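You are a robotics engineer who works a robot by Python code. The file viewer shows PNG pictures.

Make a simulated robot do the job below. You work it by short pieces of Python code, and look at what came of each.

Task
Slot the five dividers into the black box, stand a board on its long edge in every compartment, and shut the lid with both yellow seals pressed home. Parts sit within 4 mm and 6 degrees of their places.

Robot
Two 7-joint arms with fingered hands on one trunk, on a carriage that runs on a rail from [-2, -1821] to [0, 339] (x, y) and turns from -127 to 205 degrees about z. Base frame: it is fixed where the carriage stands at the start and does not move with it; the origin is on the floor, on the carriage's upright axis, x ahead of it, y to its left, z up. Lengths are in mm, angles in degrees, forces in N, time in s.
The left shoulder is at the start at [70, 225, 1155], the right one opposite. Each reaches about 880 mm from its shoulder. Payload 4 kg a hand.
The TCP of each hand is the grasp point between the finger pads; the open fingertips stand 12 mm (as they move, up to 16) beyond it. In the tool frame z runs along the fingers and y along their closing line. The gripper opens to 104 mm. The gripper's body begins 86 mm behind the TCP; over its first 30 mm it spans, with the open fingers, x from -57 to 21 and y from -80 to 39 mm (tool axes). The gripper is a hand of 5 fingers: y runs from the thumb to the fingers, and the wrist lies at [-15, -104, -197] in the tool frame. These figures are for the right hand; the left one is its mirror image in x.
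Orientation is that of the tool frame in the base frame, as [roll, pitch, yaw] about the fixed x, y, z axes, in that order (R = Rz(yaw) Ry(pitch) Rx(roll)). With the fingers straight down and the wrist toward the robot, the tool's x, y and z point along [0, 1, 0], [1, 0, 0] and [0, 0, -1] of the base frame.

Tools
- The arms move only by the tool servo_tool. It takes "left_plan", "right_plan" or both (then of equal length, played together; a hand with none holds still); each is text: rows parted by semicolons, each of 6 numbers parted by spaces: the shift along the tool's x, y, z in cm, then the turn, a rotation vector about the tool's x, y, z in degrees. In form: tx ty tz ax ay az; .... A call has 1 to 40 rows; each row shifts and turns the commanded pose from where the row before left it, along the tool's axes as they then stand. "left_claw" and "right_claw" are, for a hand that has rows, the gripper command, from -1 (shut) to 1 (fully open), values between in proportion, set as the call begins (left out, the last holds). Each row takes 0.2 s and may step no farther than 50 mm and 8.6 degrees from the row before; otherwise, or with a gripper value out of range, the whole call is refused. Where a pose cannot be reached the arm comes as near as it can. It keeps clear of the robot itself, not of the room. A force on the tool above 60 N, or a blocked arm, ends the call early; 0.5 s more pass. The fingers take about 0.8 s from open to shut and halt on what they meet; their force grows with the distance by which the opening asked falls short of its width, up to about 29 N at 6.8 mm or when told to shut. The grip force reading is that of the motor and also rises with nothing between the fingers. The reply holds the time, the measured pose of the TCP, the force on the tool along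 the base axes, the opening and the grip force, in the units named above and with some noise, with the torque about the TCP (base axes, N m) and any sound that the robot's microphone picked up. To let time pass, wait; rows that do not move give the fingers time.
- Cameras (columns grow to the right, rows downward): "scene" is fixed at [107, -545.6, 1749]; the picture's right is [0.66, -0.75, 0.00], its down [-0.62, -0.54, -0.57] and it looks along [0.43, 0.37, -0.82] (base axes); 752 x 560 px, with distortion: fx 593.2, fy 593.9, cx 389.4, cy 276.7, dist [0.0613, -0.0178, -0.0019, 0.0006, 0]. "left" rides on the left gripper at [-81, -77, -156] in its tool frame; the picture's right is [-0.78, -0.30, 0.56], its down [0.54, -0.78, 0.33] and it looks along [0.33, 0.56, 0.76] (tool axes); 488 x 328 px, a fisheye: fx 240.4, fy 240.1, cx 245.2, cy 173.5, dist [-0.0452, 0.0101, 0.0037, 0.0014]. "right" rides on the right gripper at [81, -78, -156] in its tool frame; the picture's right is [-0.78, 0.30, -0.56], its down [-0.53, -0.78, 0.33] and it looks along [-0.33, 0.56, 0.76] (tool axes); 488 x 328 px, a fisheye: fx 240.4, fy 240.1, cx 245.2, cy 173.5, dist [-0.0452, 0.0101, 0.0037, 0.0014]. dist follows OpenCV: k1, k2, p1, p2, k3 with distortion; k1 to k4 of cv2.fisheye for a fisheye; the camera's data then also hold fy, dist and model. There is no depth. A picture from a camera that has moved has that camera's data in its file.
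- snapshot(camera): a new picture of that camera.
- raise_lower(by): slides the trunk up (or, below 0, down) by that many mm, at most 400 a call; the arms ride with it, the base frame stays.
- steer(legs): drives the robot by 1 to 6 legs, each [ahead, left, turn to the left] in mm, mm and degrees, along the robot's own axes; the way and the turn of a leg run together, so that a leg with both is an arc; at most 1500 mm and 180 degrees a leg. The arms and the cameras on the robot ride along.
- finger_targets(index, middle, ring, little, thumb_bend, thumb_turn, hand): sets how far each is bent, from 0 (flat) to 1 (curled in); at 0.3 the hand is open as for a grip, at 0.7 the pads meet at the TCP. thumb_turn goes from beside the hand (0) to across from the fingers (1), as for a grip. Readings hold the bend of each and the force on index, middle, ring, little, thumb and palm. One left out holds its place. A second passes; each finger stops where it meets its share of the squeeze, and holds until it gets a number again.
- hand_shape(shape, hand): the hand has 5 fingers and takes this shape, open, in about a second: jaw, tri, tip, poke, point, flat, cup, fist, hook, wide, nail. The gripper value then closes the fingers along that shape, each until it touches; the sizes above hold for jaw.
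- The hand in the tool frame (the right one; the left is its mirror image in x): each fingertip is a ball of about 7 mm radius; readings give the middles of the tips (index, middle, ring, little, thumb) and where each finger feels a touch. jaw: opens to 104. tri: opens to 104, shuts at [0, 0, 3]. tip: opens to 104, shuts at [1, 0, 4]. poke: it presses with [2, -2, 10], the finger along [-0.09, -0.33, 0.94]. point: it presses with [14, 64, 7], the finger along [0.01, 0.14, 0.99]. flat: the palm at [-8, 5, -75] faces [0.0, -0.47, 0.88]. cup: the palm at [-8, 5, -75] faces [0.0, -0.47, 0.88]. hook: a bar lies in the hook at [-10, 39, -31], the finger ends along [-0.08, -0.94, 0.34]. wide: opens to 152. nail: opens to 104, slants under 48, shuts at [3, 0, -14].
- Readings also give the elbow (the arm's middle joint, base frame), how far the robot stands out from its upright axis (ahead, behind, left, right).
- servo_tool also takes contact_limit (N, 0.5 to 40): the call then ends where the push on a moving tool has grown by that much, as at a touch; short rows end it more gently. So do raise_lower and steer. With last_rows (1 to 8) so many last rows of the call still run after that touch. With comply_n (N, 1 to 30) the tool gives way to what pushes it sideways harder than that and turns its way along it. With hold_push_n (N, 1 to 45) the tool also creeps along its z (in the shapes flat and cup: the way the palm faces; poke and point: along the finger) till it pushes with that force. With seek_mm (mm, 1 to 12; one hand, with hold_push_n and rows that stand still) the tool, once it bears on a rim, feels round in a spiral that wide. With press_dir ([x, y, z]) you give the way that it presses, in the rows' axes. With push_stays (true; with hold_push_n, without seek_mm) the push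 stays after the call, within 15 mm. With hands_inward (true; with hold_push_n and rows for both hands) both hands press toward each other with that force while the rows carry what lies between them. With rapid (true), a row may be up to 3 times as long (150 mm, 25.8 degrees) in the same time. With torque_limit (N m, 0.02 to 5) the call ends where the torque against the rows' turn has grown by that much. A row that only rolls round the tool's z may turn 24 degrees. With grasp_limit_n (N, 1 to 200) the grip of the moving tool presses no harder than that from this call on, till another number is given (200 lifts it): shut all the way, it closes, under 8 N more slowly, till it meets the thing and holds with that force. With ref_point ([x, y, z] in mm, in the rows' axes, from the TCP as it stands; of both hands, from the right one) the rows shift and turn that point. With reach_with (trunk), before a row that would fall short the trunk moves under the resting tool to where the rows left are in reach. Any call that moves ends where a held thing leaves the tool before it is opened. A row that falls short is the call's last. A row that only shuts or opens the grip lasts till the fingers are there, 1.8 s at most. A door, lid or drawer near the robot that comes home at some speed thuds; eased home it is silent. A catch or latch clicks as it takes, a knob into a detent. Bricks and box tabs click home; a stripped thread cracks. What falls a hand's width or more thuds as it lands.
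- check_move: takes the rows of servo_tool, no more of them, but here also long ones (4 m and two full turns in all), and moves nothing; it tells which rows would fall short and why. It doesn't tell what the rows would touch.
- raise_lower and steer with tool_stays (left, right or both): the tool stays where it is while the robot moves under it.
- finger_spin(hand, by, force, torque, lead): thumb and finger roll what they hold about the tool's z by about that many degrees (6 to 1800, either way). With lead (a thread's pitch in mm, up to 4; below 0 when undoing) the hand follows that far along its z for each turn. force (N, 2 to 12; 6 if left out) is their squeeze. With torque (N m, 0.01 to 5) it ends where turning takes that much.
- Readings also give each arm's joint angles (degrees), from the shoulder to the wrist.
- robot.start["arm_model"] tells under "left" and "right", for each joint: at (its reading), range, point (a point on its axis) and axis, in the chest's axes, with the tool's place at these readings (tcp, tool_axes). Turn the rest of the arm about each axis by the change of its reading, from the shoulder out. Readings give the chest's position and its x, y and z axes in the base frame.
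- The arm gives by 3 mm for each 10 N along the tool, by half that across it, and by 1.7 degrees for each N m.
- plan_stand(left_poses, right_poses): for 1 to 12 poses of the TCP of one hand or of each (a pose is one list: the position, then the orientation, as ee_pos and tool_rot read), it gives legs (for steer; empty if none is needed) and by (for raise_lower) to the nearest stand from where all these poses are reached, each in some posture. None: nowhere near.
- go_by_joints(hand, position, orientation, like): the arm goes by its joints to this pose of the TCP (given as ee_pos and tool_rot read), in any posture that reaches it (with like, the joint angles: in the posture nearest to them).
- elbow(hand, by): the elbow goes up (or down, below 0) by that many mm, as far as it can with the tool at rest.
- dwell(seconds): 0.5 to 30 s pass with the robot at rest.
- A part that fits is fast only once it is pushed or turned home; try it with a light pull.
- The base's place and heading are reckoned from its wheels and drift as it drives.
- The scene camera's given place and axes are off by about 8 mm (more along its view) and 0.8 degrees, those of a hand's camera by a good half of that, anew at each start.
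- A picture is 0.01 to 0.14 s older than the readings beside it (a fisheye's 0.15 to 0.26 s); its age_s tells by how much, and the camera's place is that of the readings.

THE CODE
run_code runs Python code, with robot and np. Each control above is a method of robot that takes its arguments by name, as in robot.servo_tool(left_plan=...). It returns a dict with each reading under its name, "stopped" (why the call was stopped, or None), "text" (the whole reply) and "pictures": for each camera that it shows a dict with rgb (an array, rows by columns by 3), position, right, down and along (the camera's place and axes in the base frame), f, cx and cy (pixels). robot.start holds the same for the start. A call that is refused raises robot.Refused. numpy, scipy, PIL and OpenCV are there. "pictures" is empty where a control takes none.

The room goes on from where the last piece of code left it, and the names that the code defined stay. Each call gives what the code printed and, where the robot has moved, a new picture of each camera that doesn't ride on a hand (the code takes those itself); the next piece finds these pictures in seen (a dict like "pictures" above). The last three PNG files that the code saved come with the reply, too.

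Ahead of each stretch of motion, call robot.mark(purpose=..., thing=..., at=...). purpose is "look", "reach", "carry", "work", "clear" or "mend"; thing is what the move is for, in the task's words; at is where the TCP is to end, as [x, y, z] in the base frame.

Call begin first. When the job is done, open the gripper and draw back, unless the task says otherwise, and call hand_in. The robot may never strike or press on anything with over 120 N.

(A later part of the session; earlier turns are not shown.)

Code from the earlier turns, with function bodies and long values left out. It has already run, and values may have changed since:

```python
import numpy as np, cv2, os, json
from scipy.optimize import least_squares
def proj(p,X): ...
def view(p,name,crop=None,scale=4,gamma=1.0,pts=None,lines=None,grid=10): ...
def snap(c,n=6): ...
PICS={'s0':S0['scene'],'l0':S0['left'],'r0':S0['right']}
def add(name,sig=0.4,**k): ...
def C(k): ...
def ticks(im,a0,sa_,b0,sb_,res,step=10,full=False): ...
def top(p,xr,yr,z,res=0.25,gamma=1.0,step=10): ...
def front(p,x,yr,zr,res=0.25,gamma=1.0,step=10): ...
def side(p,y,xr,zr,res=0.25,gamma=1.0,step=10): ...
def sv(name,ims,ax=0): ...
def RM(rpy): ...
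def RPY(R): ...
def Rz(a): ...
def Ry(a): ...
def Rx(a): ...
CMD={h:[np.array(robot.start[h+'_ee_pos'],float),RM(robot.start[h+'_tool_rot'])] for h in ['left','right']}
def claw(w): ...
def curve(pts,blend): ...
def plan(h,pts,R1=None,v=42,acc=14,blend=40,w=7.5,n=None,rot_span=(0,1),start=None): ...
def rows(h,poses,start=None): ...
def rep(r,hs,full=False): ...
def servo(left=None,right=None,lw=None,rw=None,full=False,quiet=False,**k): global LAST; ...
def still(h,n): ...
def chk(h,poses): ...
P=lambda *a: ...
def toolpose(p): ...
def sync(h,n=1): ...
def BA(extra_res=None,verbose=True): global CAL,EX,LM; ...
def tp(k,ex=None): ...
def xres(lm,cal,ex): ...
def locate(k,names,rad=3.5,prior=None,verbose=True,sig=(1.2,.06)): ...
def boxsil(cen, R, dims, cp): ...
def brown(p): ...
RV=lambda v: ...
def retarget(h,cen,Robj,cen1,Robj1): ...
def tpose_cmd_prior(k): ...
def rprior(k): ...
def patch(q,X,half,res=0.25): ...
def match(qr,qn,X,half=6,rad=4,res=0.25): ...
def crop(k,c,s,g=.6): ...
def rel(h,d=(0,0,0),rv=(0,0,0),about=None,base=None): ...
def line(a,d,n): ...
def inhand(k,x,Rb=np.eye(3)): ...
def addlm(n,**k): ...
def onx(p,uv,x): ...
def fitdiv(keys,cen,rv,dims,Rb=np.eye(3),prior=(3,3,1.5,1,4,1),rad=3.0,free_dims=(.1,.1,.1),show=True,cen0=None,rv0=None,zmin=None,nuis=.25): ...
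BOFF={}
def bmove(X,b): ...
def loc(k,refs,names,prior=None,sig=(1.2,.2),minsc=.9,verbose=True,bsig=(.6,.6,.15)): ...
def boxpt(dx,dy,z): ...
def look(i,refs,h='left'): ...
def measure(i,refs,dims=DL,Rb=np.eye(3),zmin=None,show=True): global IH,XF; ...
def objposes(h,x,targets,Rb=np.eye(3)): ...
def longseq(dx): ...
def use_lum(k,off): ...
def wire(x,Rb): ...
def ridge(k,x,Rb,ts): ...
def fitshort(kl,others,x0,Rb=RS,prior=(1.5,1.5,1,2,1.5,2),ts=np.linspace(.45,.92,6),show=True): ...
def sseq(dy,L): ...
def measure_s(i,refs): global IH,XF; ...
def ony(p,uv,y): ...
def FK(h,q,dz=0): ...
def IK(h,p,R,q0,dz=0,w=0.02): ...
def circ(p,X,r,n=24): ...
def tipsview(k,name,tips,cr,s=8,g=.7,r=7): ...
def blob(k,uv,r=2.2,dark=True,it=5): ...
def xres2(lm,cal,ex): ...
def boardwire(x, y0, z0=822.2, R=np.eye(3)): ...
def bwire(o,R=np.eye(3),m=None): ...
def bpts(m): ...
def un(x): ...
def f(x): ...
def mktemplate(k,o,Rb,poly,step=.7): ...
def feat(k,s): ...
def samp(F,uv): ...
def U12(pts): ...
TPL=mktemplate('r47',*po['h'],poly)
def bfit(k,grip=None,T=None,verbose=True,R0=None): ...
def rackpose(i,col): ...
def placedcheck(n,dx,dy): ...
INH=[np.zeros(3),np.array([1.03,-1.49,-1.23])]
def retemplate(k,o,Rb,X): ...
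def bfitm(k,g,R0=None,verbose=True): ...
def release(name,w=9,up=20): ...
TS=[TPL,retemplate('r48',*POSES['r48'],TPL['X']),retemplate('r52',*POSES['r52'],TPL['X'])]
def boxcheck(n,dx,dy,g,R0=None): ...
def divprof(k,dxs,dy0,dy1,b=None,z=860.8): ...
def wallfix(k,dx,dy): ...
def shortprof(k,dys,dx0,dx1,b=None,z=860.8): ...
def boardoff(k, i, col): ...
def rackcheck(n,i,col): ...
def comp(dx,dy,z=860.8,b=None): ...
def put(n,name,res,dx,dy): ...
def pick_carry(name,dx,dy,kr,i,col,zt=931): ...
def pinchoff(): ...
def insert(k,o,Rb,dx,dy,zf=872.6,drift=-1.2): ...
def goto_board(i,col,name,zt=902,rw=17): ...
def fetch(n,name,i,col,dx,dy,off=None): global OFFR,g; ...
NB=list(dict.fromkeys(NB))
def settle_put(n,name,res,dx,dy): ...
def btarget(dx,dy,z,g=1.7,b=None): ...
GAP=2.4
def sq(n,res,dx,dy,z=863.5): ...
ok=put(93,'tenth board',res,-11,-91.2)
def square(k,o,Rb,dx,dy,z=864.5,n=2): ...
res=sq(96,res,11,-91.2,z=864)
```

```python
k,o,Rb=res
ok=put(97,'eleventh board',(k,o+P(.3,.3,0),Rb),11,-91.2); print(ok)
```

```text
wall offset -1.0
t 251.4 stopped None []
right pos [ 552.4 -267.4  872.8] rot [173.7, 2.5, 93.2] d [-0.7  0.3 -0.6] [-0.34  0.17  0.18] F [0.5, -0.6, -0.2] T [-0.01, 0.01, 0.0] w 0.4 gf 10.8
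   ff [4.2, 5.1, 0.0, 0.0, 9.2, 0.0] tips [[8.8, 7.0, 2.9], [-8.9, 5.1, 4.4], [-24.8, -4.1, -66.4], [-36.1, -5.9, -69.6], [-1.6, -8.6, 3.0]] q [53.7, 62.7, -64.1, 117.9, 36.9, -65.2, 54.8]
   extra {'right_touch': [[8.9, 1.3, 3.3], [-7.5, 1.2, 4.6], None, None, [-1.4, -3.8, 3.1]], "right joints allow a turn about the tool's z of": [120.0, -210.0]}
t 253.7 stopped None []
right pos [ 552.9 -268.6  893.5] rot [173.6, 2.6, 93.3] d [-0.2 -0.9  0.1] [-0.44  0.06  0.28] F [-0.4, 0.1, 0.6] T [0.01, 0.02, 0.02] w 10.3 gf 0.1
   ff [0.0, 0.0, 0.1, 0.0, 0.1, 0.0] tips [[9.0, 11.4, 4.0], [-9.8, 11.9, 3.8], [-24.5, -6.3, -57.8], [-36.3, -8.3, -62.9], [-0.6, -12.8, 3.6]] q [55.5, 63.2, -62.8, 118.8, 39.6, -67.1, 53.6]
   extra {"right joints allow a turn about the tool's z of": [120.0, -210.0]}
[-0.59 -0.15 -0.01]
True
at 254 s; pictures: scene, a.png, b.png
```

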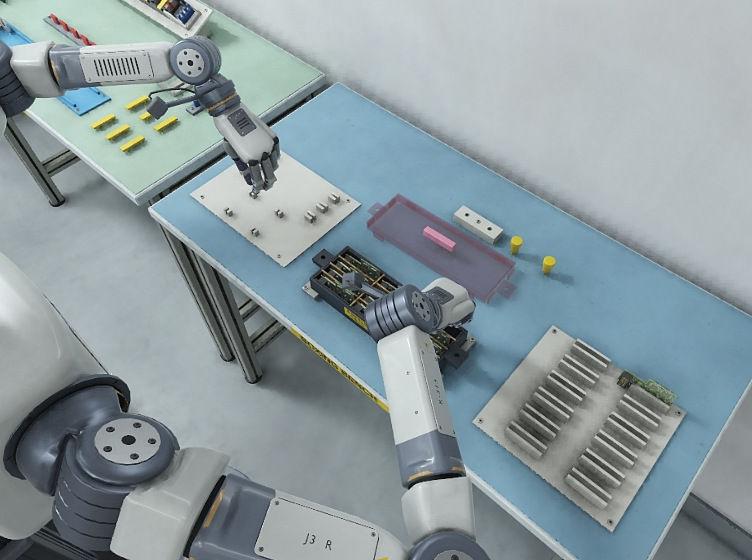

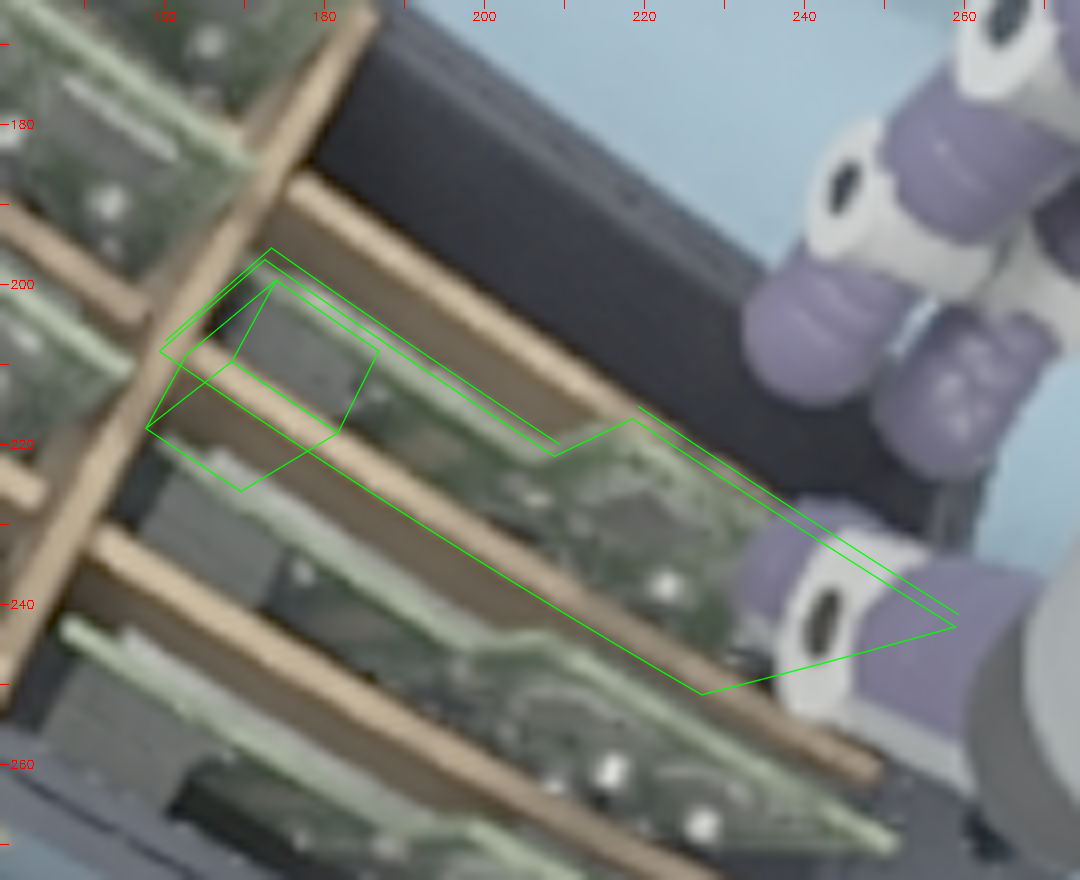

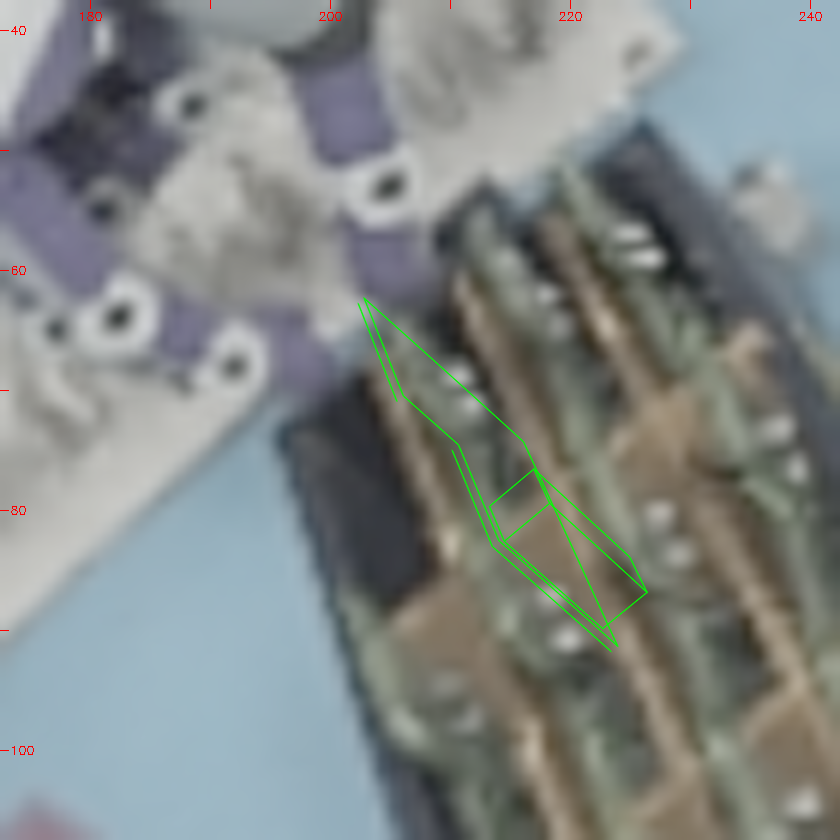

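```python
OFFB=P(1.8,-.2,-.8)
BREF=['r66','r67','r70','r82','r83','r91','r92','r44','r45','r0']
res=fetch(98,'twelfth board',5,1,33,-91.2,off=P(3.0,-.5,-.3))
if res: k=res[0]; print(divprof(k,(-22,0,22),-69,-51),shortprof(k,(-45.5,),-19,-3),shortprof(k,(-45.5,),25,40))
```

```text
t 256.9 stopped None []
right pos [ 703.3 -597.7  870.8] rot [176.0, 0.6, 95.1] d [ 0.5 -0.5  0.2] [-0.07  0.13  0.02] F [1.0, -0.3, -0.2] T [-0.03, 0.01, 0.01] w 18.0 gf 0.0
   ff [0.0, 0.0, 0.1, 0.1, 0.0, 0.0] tips [[8.8, 14.5, 3.4], [-9.2, 15.1, 4.4], [-25.4, -7.8, -55.4], [-36.3, -8.4, -62.1], [-0.4, -16.4, 2.8]] q [73.2, 44.4, -52.5, 18.8, 88.6, -53.6, -43.6]
   extra {'left_mean force': [-0.38, 0.14, 0.24], 'right_mean force': [-0.32, 0.12, -0.69], "right joints allow a turn about the tool's z of": [90.0, 0.0]}
r98 [ 0.51 -0.88  0.34 -0.01 -0.13 -0.1 ] [0.81 0.83 1.04] box [ 0.2  -1.   -0.03] [0.6  0.6  0.15] n 2 {}
  true tcp [ 704.98 -597.84  871.57] vs cmd [ 2.14 -0.63  0.97] [-0.06  0.02 -0.04]
  board offset [ 0.5  -0.75  0.  ] 0.88  to grasp [ 1.36 -0.62 -1.27]
t 261.1 stopped None []
right pos [ 576.8 -268.8  916.6] rot [174.6, 1.3, 93.4] d [-0.5 -0.2 -0. ] [-0.07 -0.2   0.35] F [1.3, 0.7, -0.5] T [0.02, 0.0, 0.0] w 3.1 gf 14.9
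   ff [5.7, 5.7, 0.0, 0.0, 16.5, 0.1] tips [[8.5, 8.3, 3.0], [-8.0, 5.5, 3.7], [-24.9, -5.5, -66.4], [-36.9, -4.6, -70.2], [-0.3, -7.3, 2.4]] q [63.0, 61.4, -65.3, 114.0, 46.3, -67.6, 50.3]
   extra {'left_mean force': [-0.23, 0.25, -0.29], 'right_mean force': [0.0, -0.05, -0.48], 'right_touch': [[9.2, 2.6, 2.9], [-8.0, 1.1, 3.3], None, None, [0.2, -3.3, 2.4]], "right joints allow a turn about the tool's z of": [130.0, -200.0]}
r99 [ 0.7  -0.13  0.73  0.13  0.   -0.04] [0.55 0.76 0.3 ] box [-0.21 -0.36  0.08] [0.37 0.38 0.08] n 7 {}
  true tcp [ 578.56 -268.55  916.17] vs cmd [ 1.24  0.05 -0.46] [-0.11 -0.08  0.37]
r99 board [ 582.76 -211.49  869.07] [ 0.64 -1.53 -4.91] spread [0.4 0.1 0.3] [0.1 0.1 0.1]
  to target [-5.45 -0.74  0.  ]
[(np.float64(-24.5), np.float64(-21.4)), (np.float64(-2.2), np.float64(0.9)), (np.float64(20.3), np.float64(23.5))] [(-46.8, -43.8)] [(-46.9, -43.8)]
at 261 s; pictures: scene, a.png, b.png
```

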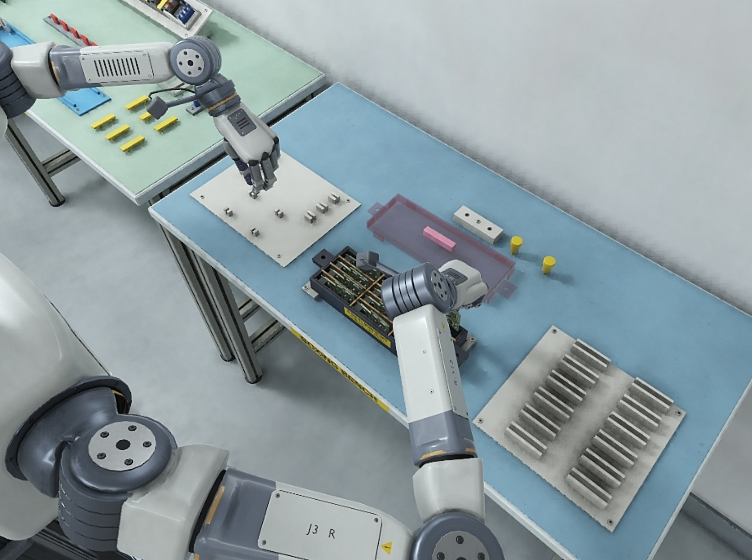

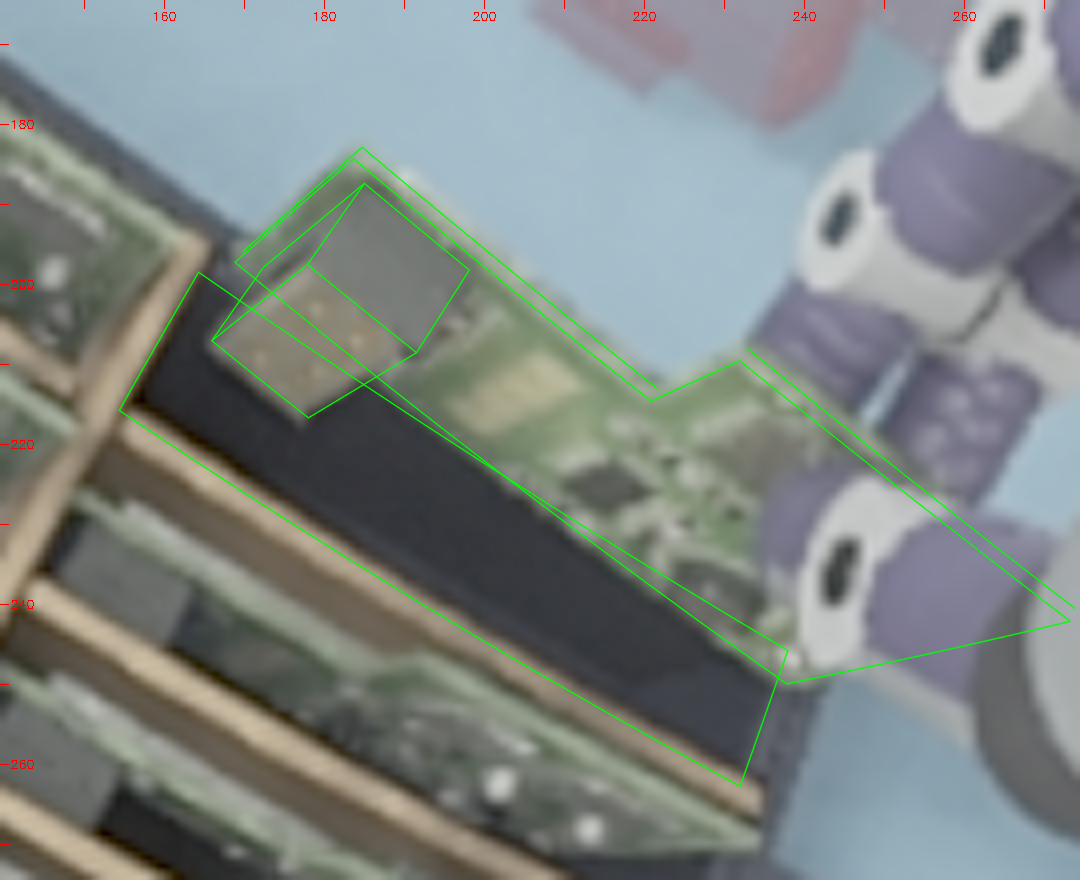

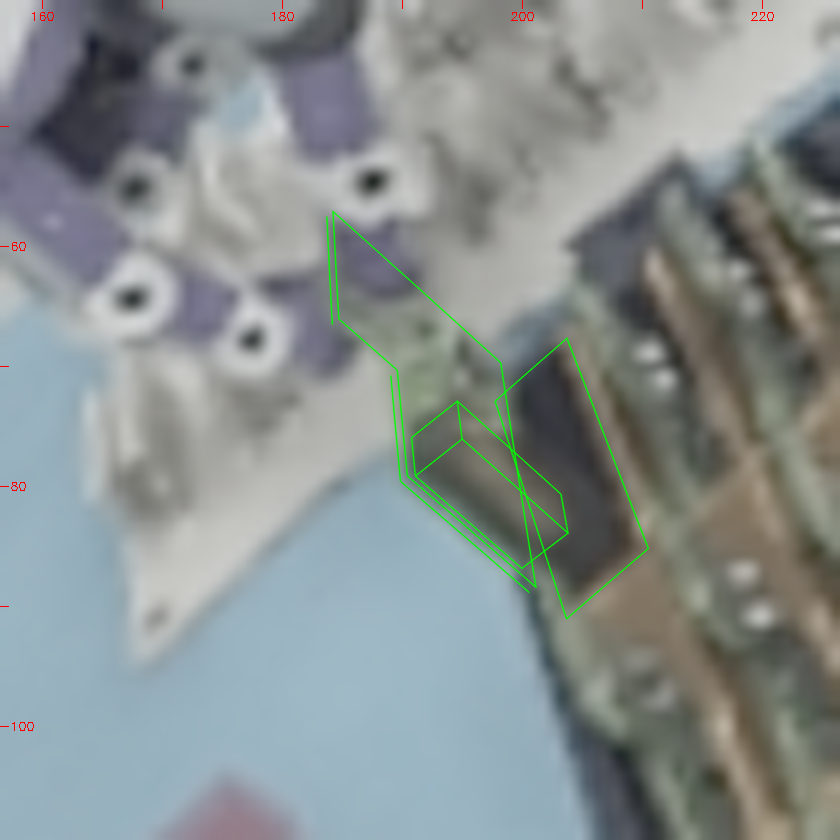

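```python
res=sq(100,res,33,-91.2,z=864)
```

```text
wall offset -0.1
t 261.9 stopped None []
right pos [ 578.7 -269.9  910.9] rot [175.8, 1.9, 98.4] d [ 0.9 -1.  -1.3] [-0.1  -0.2   0.22] F [0.6, 1.4, -0.7] T [-0.01, 0.01, 0.01] w 3.1 gf 14.9
   ff [5.6, 5.7, 0.0, 0.0, 16.7, 0.0] tips [[8.5, 8.3, 3.0], [-8.0, 5.5, 3.7], [-24.9, -5.5, -66.4], [-36.9, -4.6, -70.2], [-0.3, -7.3, 2.4]] q [63.1, 61.7, -65.5, 112.2, 50.1, -64.6, 43.5]
   extra {'left_mean force': [-0.03, -0.29, 0.1], 'right_mean force': [0.2, 0.3, -0.56], 'right_touch': [[9.8, 3.3, 3.3], [-7.9, 1.0, 2.1], None, None, [-0.2, -3.5, 0.9]], "right joints allow a turn about the tool's z of": [130.0, -200.0]}
r100 [ 0.42 -0.05  0.5   0.15 -0.   -0.16] [0.57 0.75 0.32] box [ 0.21 -0.3   0.19] [0.39 0.38 0.08] n 7 {}
  true tcp [ 579.98 -269.05  910.6 ] vs cmd [ 2.21 -0.16 -1.64] [ 0.08 -0.17  0.1 ]
r100 board [ 578.7  -212.26  863.18] [ 0.1  -0.74 -0.3 ] spread [0.9 0.3 0.7] [0.  0.4 0.4]
  to target [-0.87  0.16  0.  ]
  wall offset -0.9
wall -0.8999999999999986 [(-46.8, -43.7)]
at 262 s; pictures: scene, a.png, b.png
```

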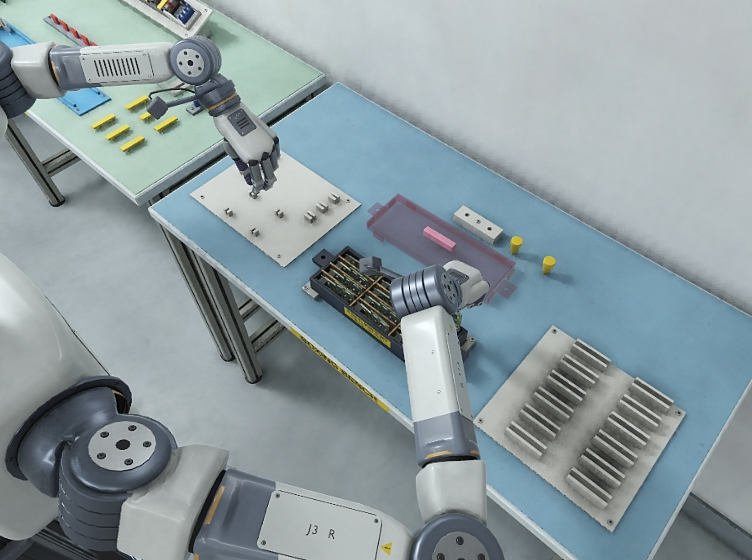

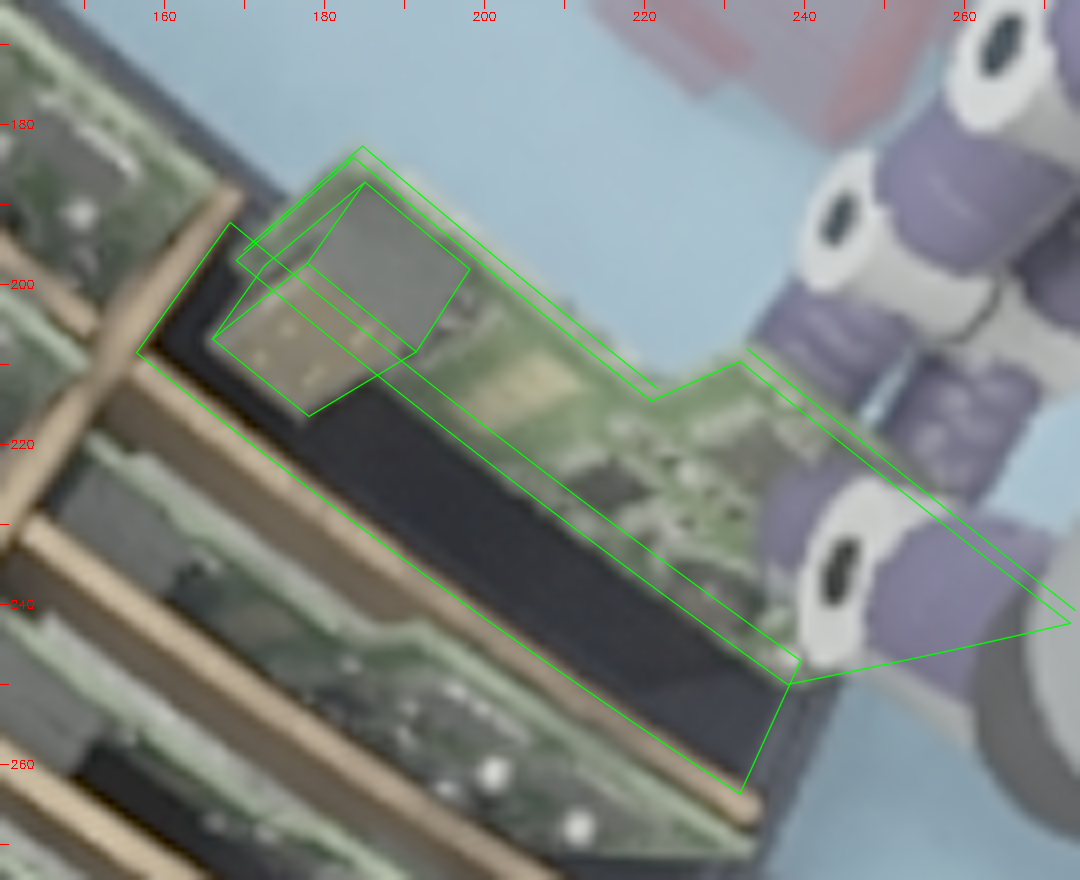

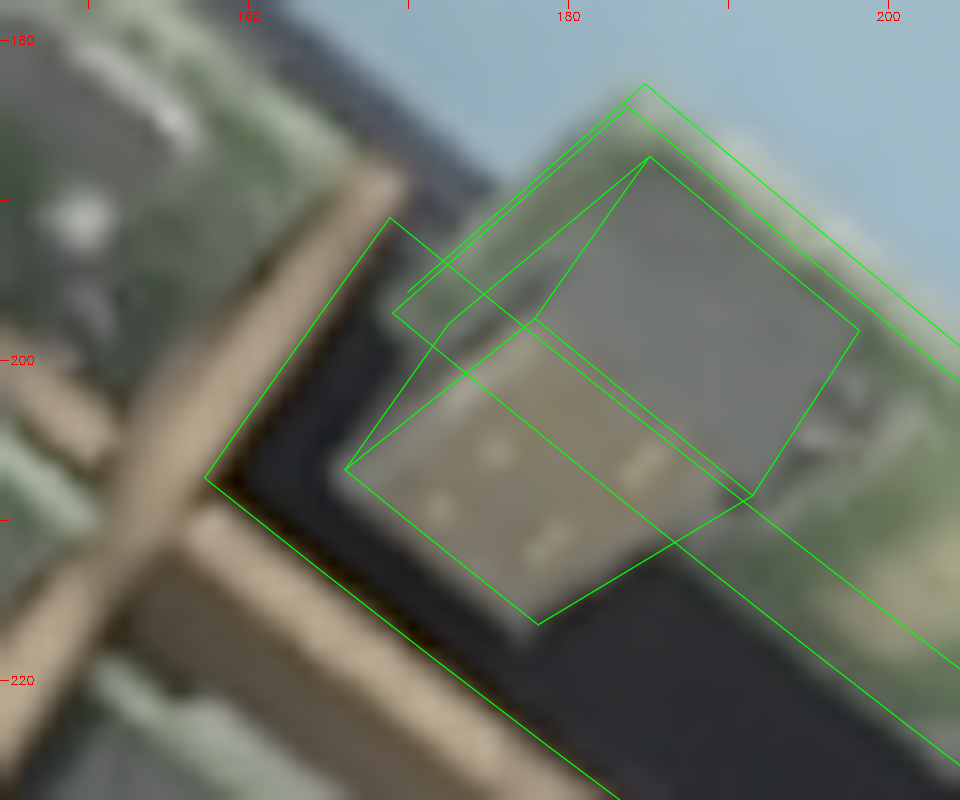

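```python
k,o,Rb=res
ok=put(101,'twelfth board',(k,o+P(-.4,.3,0),Rb),33,-91.2); print(ok)
view(C('r101'),'c.png',scale=3,gamma=.65)
```

```text
wall offset -0.9
t 264.3 stopped None []
right pos [ 577.9 -268.2  873.7] rot [176.3, 2.2, 98.9] d [ 1.8  0.7 -0.7] [-0.36 -0.1   0.1 ] F [-0.6, 0.1, 0.4] T [-0.01, -0.01, 0.04] w 3.1 gf 15.0
   ff [6.2, 5.5, 0.1, 0.0, 16.8, 0.0] tips [[8.5, 8.3, 3.0], [-8.0, 5.5, 3.7], [-24.9, -5.5, -66.4], [-36.9, -4.6, -70.2], [-0.3, -7.3, 2.4]] q [59.1, 61.1, -66.8, 110.8, 46.2, -60.9, 44.2]
   extra {'right_touch': [[9.3, 4.3, 2.7], [-8.3, 1.6, 3.2], None, None, [-0.6, -4.1, 2.4]], "right joints allow a turn about the tool's z of": [130.0, -200.0]}
t 266.6 stopped None []
right pos [ 576.6 -269.5  893. ] rot [176.3, 2.2, 98.8] d [ 0.5 -0.6 -1.4] [-0.36 -0.1  -0.  ] F [0.4, -0.4, 0.4] T [0.04, 0.02, 0.01] w 10.7 gf 0.0
   ff [0.1, 0.0, 0.1, 0.0, 0.0, 0.0] tips [[9.0, 11.0, 3.6], [-8.8, 11.8, 3.6], [-25.3, -6.8, -59.1], [-37.6, -7.6, -62.8], [0.3, -11.7, 1.4]] q [61.3, 61.8, -66.8, 111.7, 48.2, -62.4, 43.7]
   extra {"right joints allow a turn about the tool's z of": [130.0, -200.0]}
[-0.19 -0.41  0.2 ]
True
at 267 s; pictures: scene, a.png, b.png, c.png
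```

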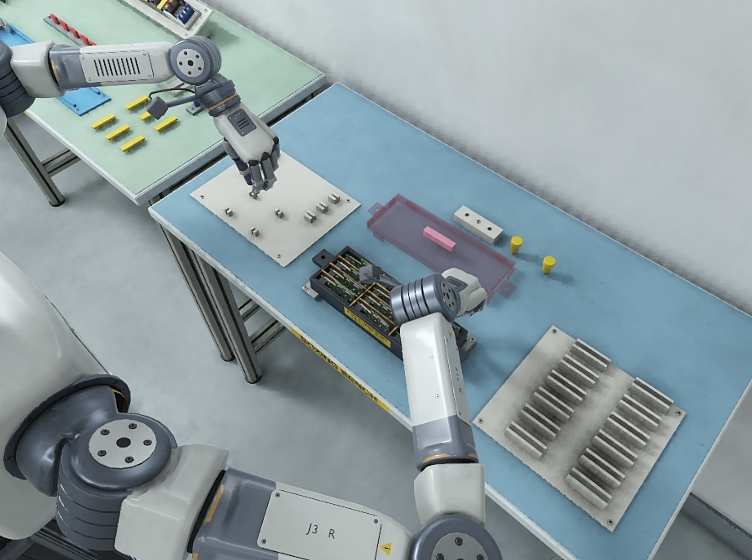

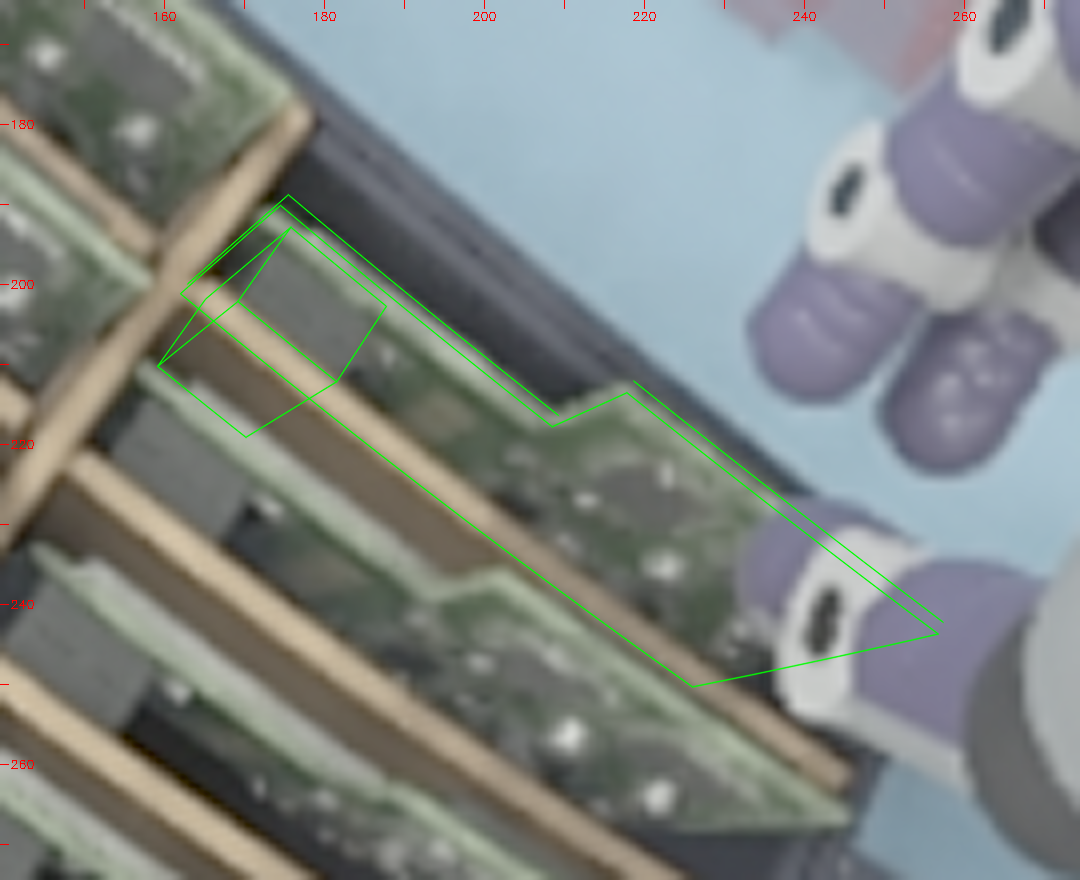

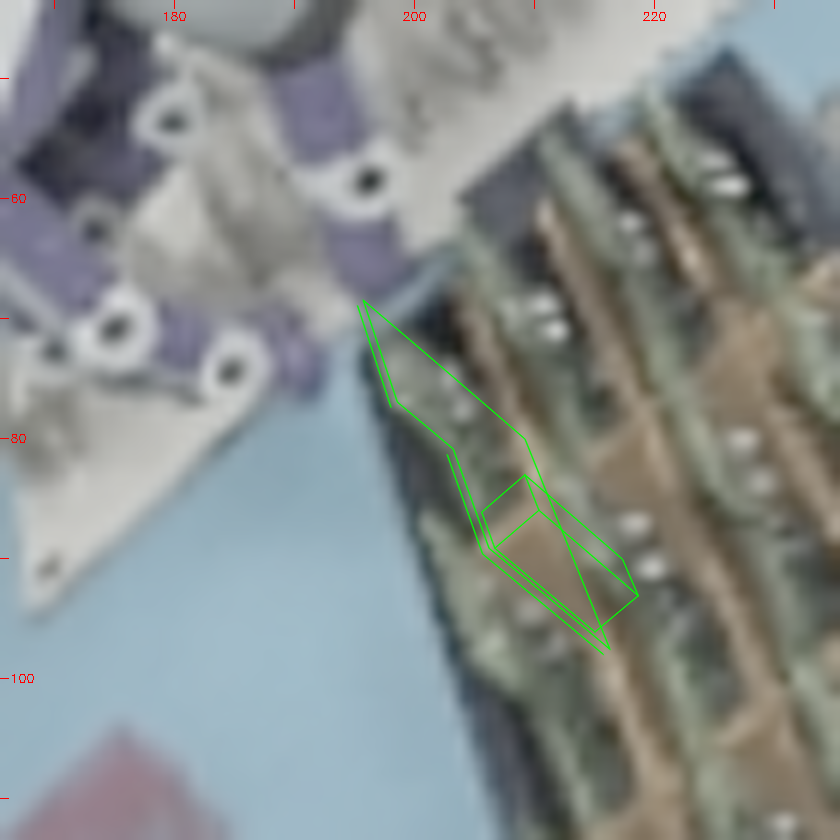

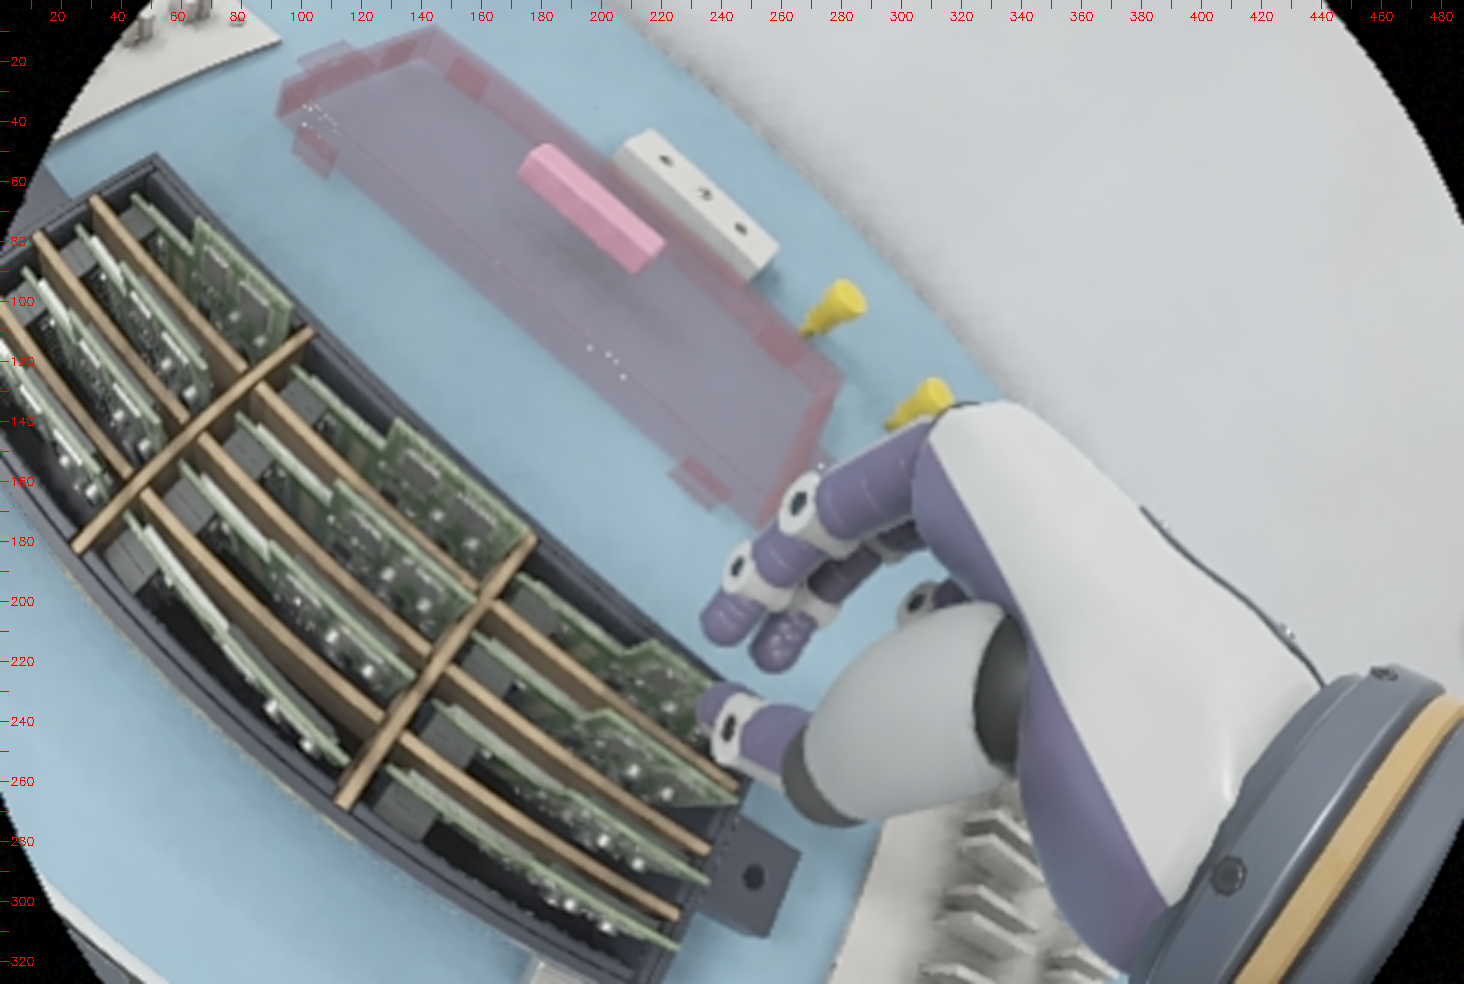

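```python
def bpose(dx,dy,x,b):
    o,R1=btarget(dx,dy,822.7,1.8,b); return o+P(x[0],x[1],x[4]),R1@RV((0,x[2],x[3]))
# dense fit of each standing board in several pictures, using the part above the dividers
Xall=TPL['X']; T0=TS[2]
def placedfit(dx,dy,ks,verbose=True):
    data=[]
    for k in ks:
        p=C(k); o,Rb=bpose(dx,dy,np.zeros(5),BOFF[k]); X=o+Xall@Rb.T
        c=p['position']; wall=o[0]-13.4
        # visible over the near wall and the neighbour's tab
        s=(wall-c[0])/(X[:,0]-c[0]); zc=c[2]+s*(X[:,2]-c[2]); vis=zc>862.5
        s2=(wall-8-c[0])/(X[:,0]-c[0]); 
        if dx>-30: vis&=(c[2]+s2*(X[:,2]-c[2])>876)
        uv=proj(p,X); vis&=~((uv[:,0]>228)&(uv[:,1]>222)&(uv[:,1]<255))&(uv[:,0]>20)&(uv[:,1]<322)
        if vis.sum()>300: data.append((k,p,vis))
    if not data: return None
    def nrm(a,A): a=a-A@np.linalg.lstsq(A,a,rcond=None)[0]; return a/np.sqrt((a**2).sum(1).mean())
    x=np.array([-.3,.5,-2.,0,0]); sg=np.array([2,2,4,2,.15])
    for s in (1.2,.6):
        F0=samp(feat(T0['k'],s),T0['uv']); Fs={k:feat(k,s) for k,_,_ in data}
        def res(x):
            r=[]
            for k,p,vis in data:
                o,Rb=bpose(dx,dy,x,BOFF[k]); A=np.c_[np.ones(vis.sum()),Xall[vis][:,1:]/30]
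                r.append((nrm(samp(Fs[k],proj(p,o+Xall[vis]@Rb.T)),A)-nrm(F0[vis],A)).ravel()*.2)
            return np.r_[np.concatenate(r),x/sg]
        q=least_squares(res,x,loss='soft_l1',f_scale=.2,max_nfev=20,jac=lambda x:np.stack([(res(x+e*.1)-res(x-e*.1))/.2 for e in np.eye(5)],1)); x=q.x
    n=sum(v.sum() for _,_,v in data)
    print((dx,dy),[d[0] for d in data],'dx,dy,lean,yaw,dz',x.round(1),'ncc',round(1-np.sum(q.fun[:-5]**2)/.04/n/2,2)); return x
PF={}
for dx in (-33,-11,11,33):
    PF[dx,91.2]=placedfit(dx,91.2,['r66','r68','r71','r76'])
    PF[dx,0]=placedfit(dx,0,['r82','r89','r93','r97'])
    PF[dx,-91.2]=placedfit(dx,-91.2,{-33:['r89','r92','r93'],-11:['r93','r96','r97'],11:['r97','r100','r101'],33:['r101']}[dx])
p=C('r101')
sv('a.png',[top(p,(490,595),(-305,-20),z,res=.2,gamma=.6) for z in (873.6,857.5)])
```

```text
(-33, 91.2) ['r66', 'r68', 'r71', 'r76'] dx,dy,lean,yaw,dz [ 1.9  1.  -3.4 -0.9  0. ] ncc 0.43
(-33, 0) ['r82', 'r89', 'r93', 'r97'] dx,dy,lean,yaw,dz [ 5.2  1.6 -5.4 -7.6  0. ] ncc 0.38
(-33, -91.2) ['r89', 'r92', 'r93'] dx,dy,lean,yaw,dz [ 3.6 -1.2 -5.2 -2.2  0. ] ncc 0.5
(-11, 91.2) ['r66', 'r68', 'r71', 'r76'] dx,dy,lean,yaw,dz [ 3.5 -0.4 -6.  -2.   0. ] ncc 0.37
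(-11, 0) ['r82', 'r89', 'r93', 'r97'] dx,dy,lean,yaw,dz [ 4.3  1.1 -7.1 -2.6  0.2] ncc 0.37
(-11, -91.2) ['r93', 'r96', 'r97'] dx,dy,lean,yaw,dz [ 3.4 -1.4 -6.3 -2.6  0. ] ncc 0.36
(11, 91.2) ['r66', 'r68', 'r71', 'r76'] dx,dy,lean,yaw,dz [ 4.5  2.2 -8.1 -3.  -0. ] ncc 0.41
(11, 0) ['r82', 'r89', 'r93', 'r97'] dx,dy,lean,yaw,dz [ 2.6 -0.3 -5.1 -0.7 -0. ] ncc 0.55
(11, -91.2) ['r97', 'r100', 'r101'] dx,dy,lean,yaw,dz [ 2.4  0.5 -5.2 -2.4  0. ] ncc 0.35
(33, 91.2) ['r66', 'r68', 'r71', 'r76'] dx,dy,lean,yaw,dz [ 1.  -0.  -2.4  0.6 -0. ] ncc 0.62
(33, 0) ['r82', 'r89', 'r93', 'r97'] dx,dy,lean,yaw,dz [ 0.8 -0.3 -1.9  0.4 -0. ] ncc 0.66
(33, -91.2) ['r101'] dx,dy,lean,yaw,dz [ 1.9 -0.2 -4.5 -0.4 -0. ] ncc 0.58
at 267 s; pictures: a.png
```

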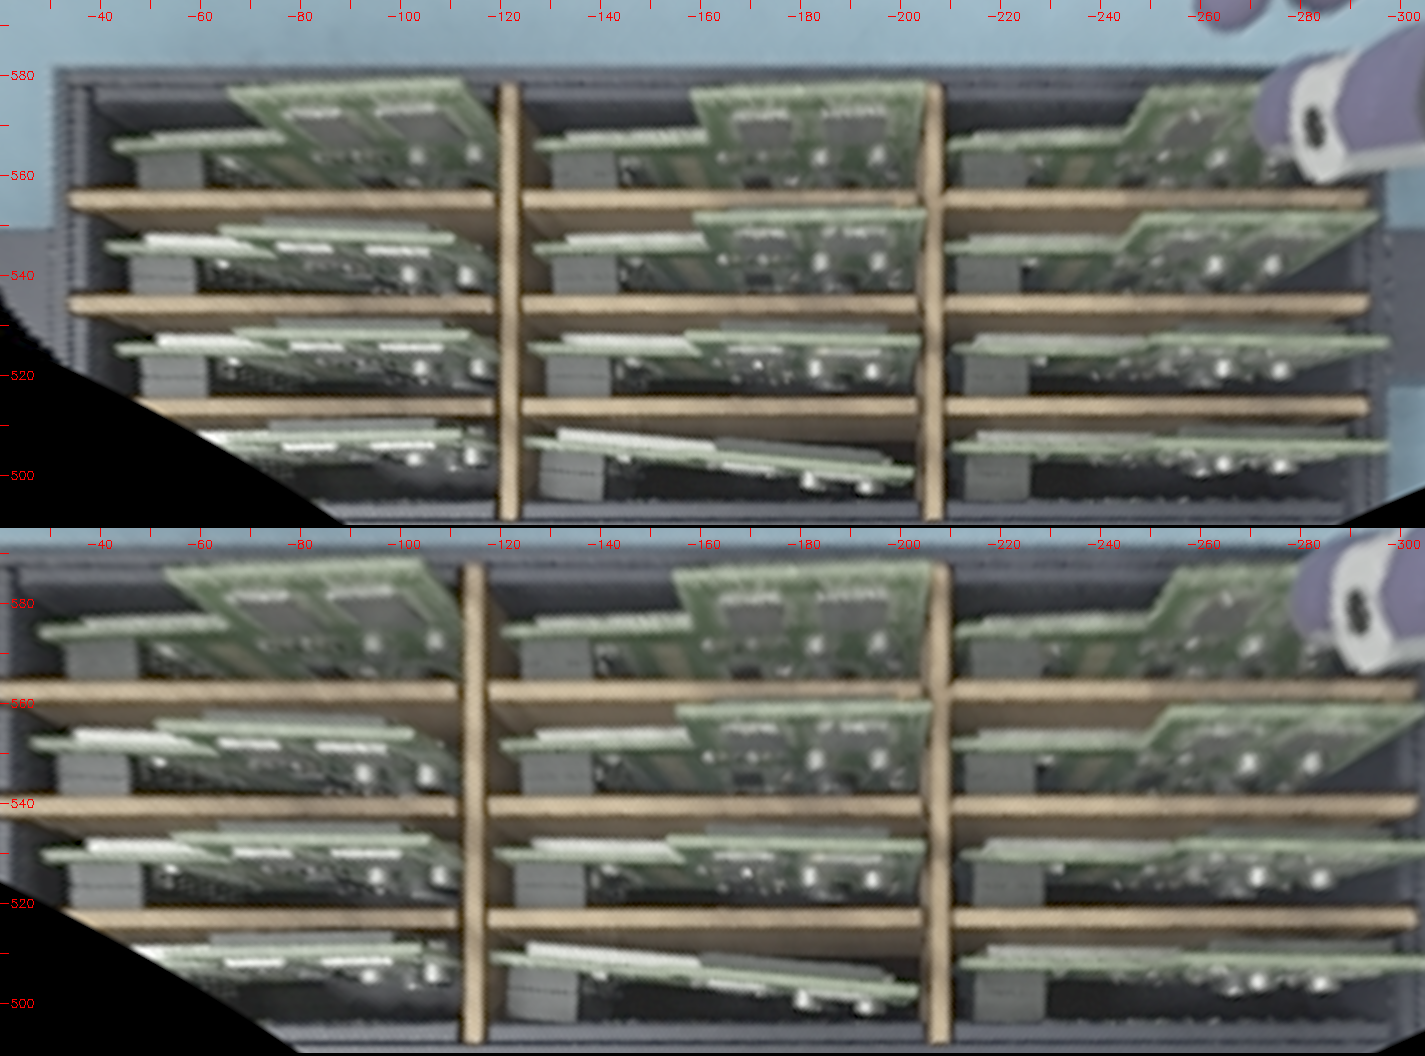

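```python
PICS['r101b']=snap('right',24); EX['r101b']=EX['r101']+np.r_[PICS['r101']['position']-PICS['r101b']['position'],0,0,0]; loc('r101b',['r101'],NB,prior=EX['r101b'],sig=(.3,.05)); BOFF['r101b']=BOFF['r101']
PICS['s101']=snap('scene',12)
p=C('r101b'); print(p['position'])
def tp2(k,xr,yr,z,res=.1,g=.5): return top(C(k),xr,yr,z,res=res,gamma=g)
sv('a.png',[tp2('r101b',(492,590),(-125,-20),857.5,.09,.45)])
sv('b.png',[tp2('r101b',(492,590),(-215,-112),857.5,.09,.45)])
sv('c.png',[tp2('r101b',(492,590),(-312,-205),857.5,.09,.45)])
```

```text
r101b [ 0.05  0.28 -0.29  0.03 -0.07  0.  ] [0.19 0.21 0.16] box [-0.12 -0.43  0.18] [0.18 0.18 0.05] n 12 {}
  true tcp [ 577.17 -269.62  892.64] vs cmd [ 1.09 -0.68 -1.8 ] [-0.28 -0.13  0.07]
[ 480.94613368 -194.02282398 1038.1008295 ]
at 267 s; pictures: a.png, b.png, c.png
```

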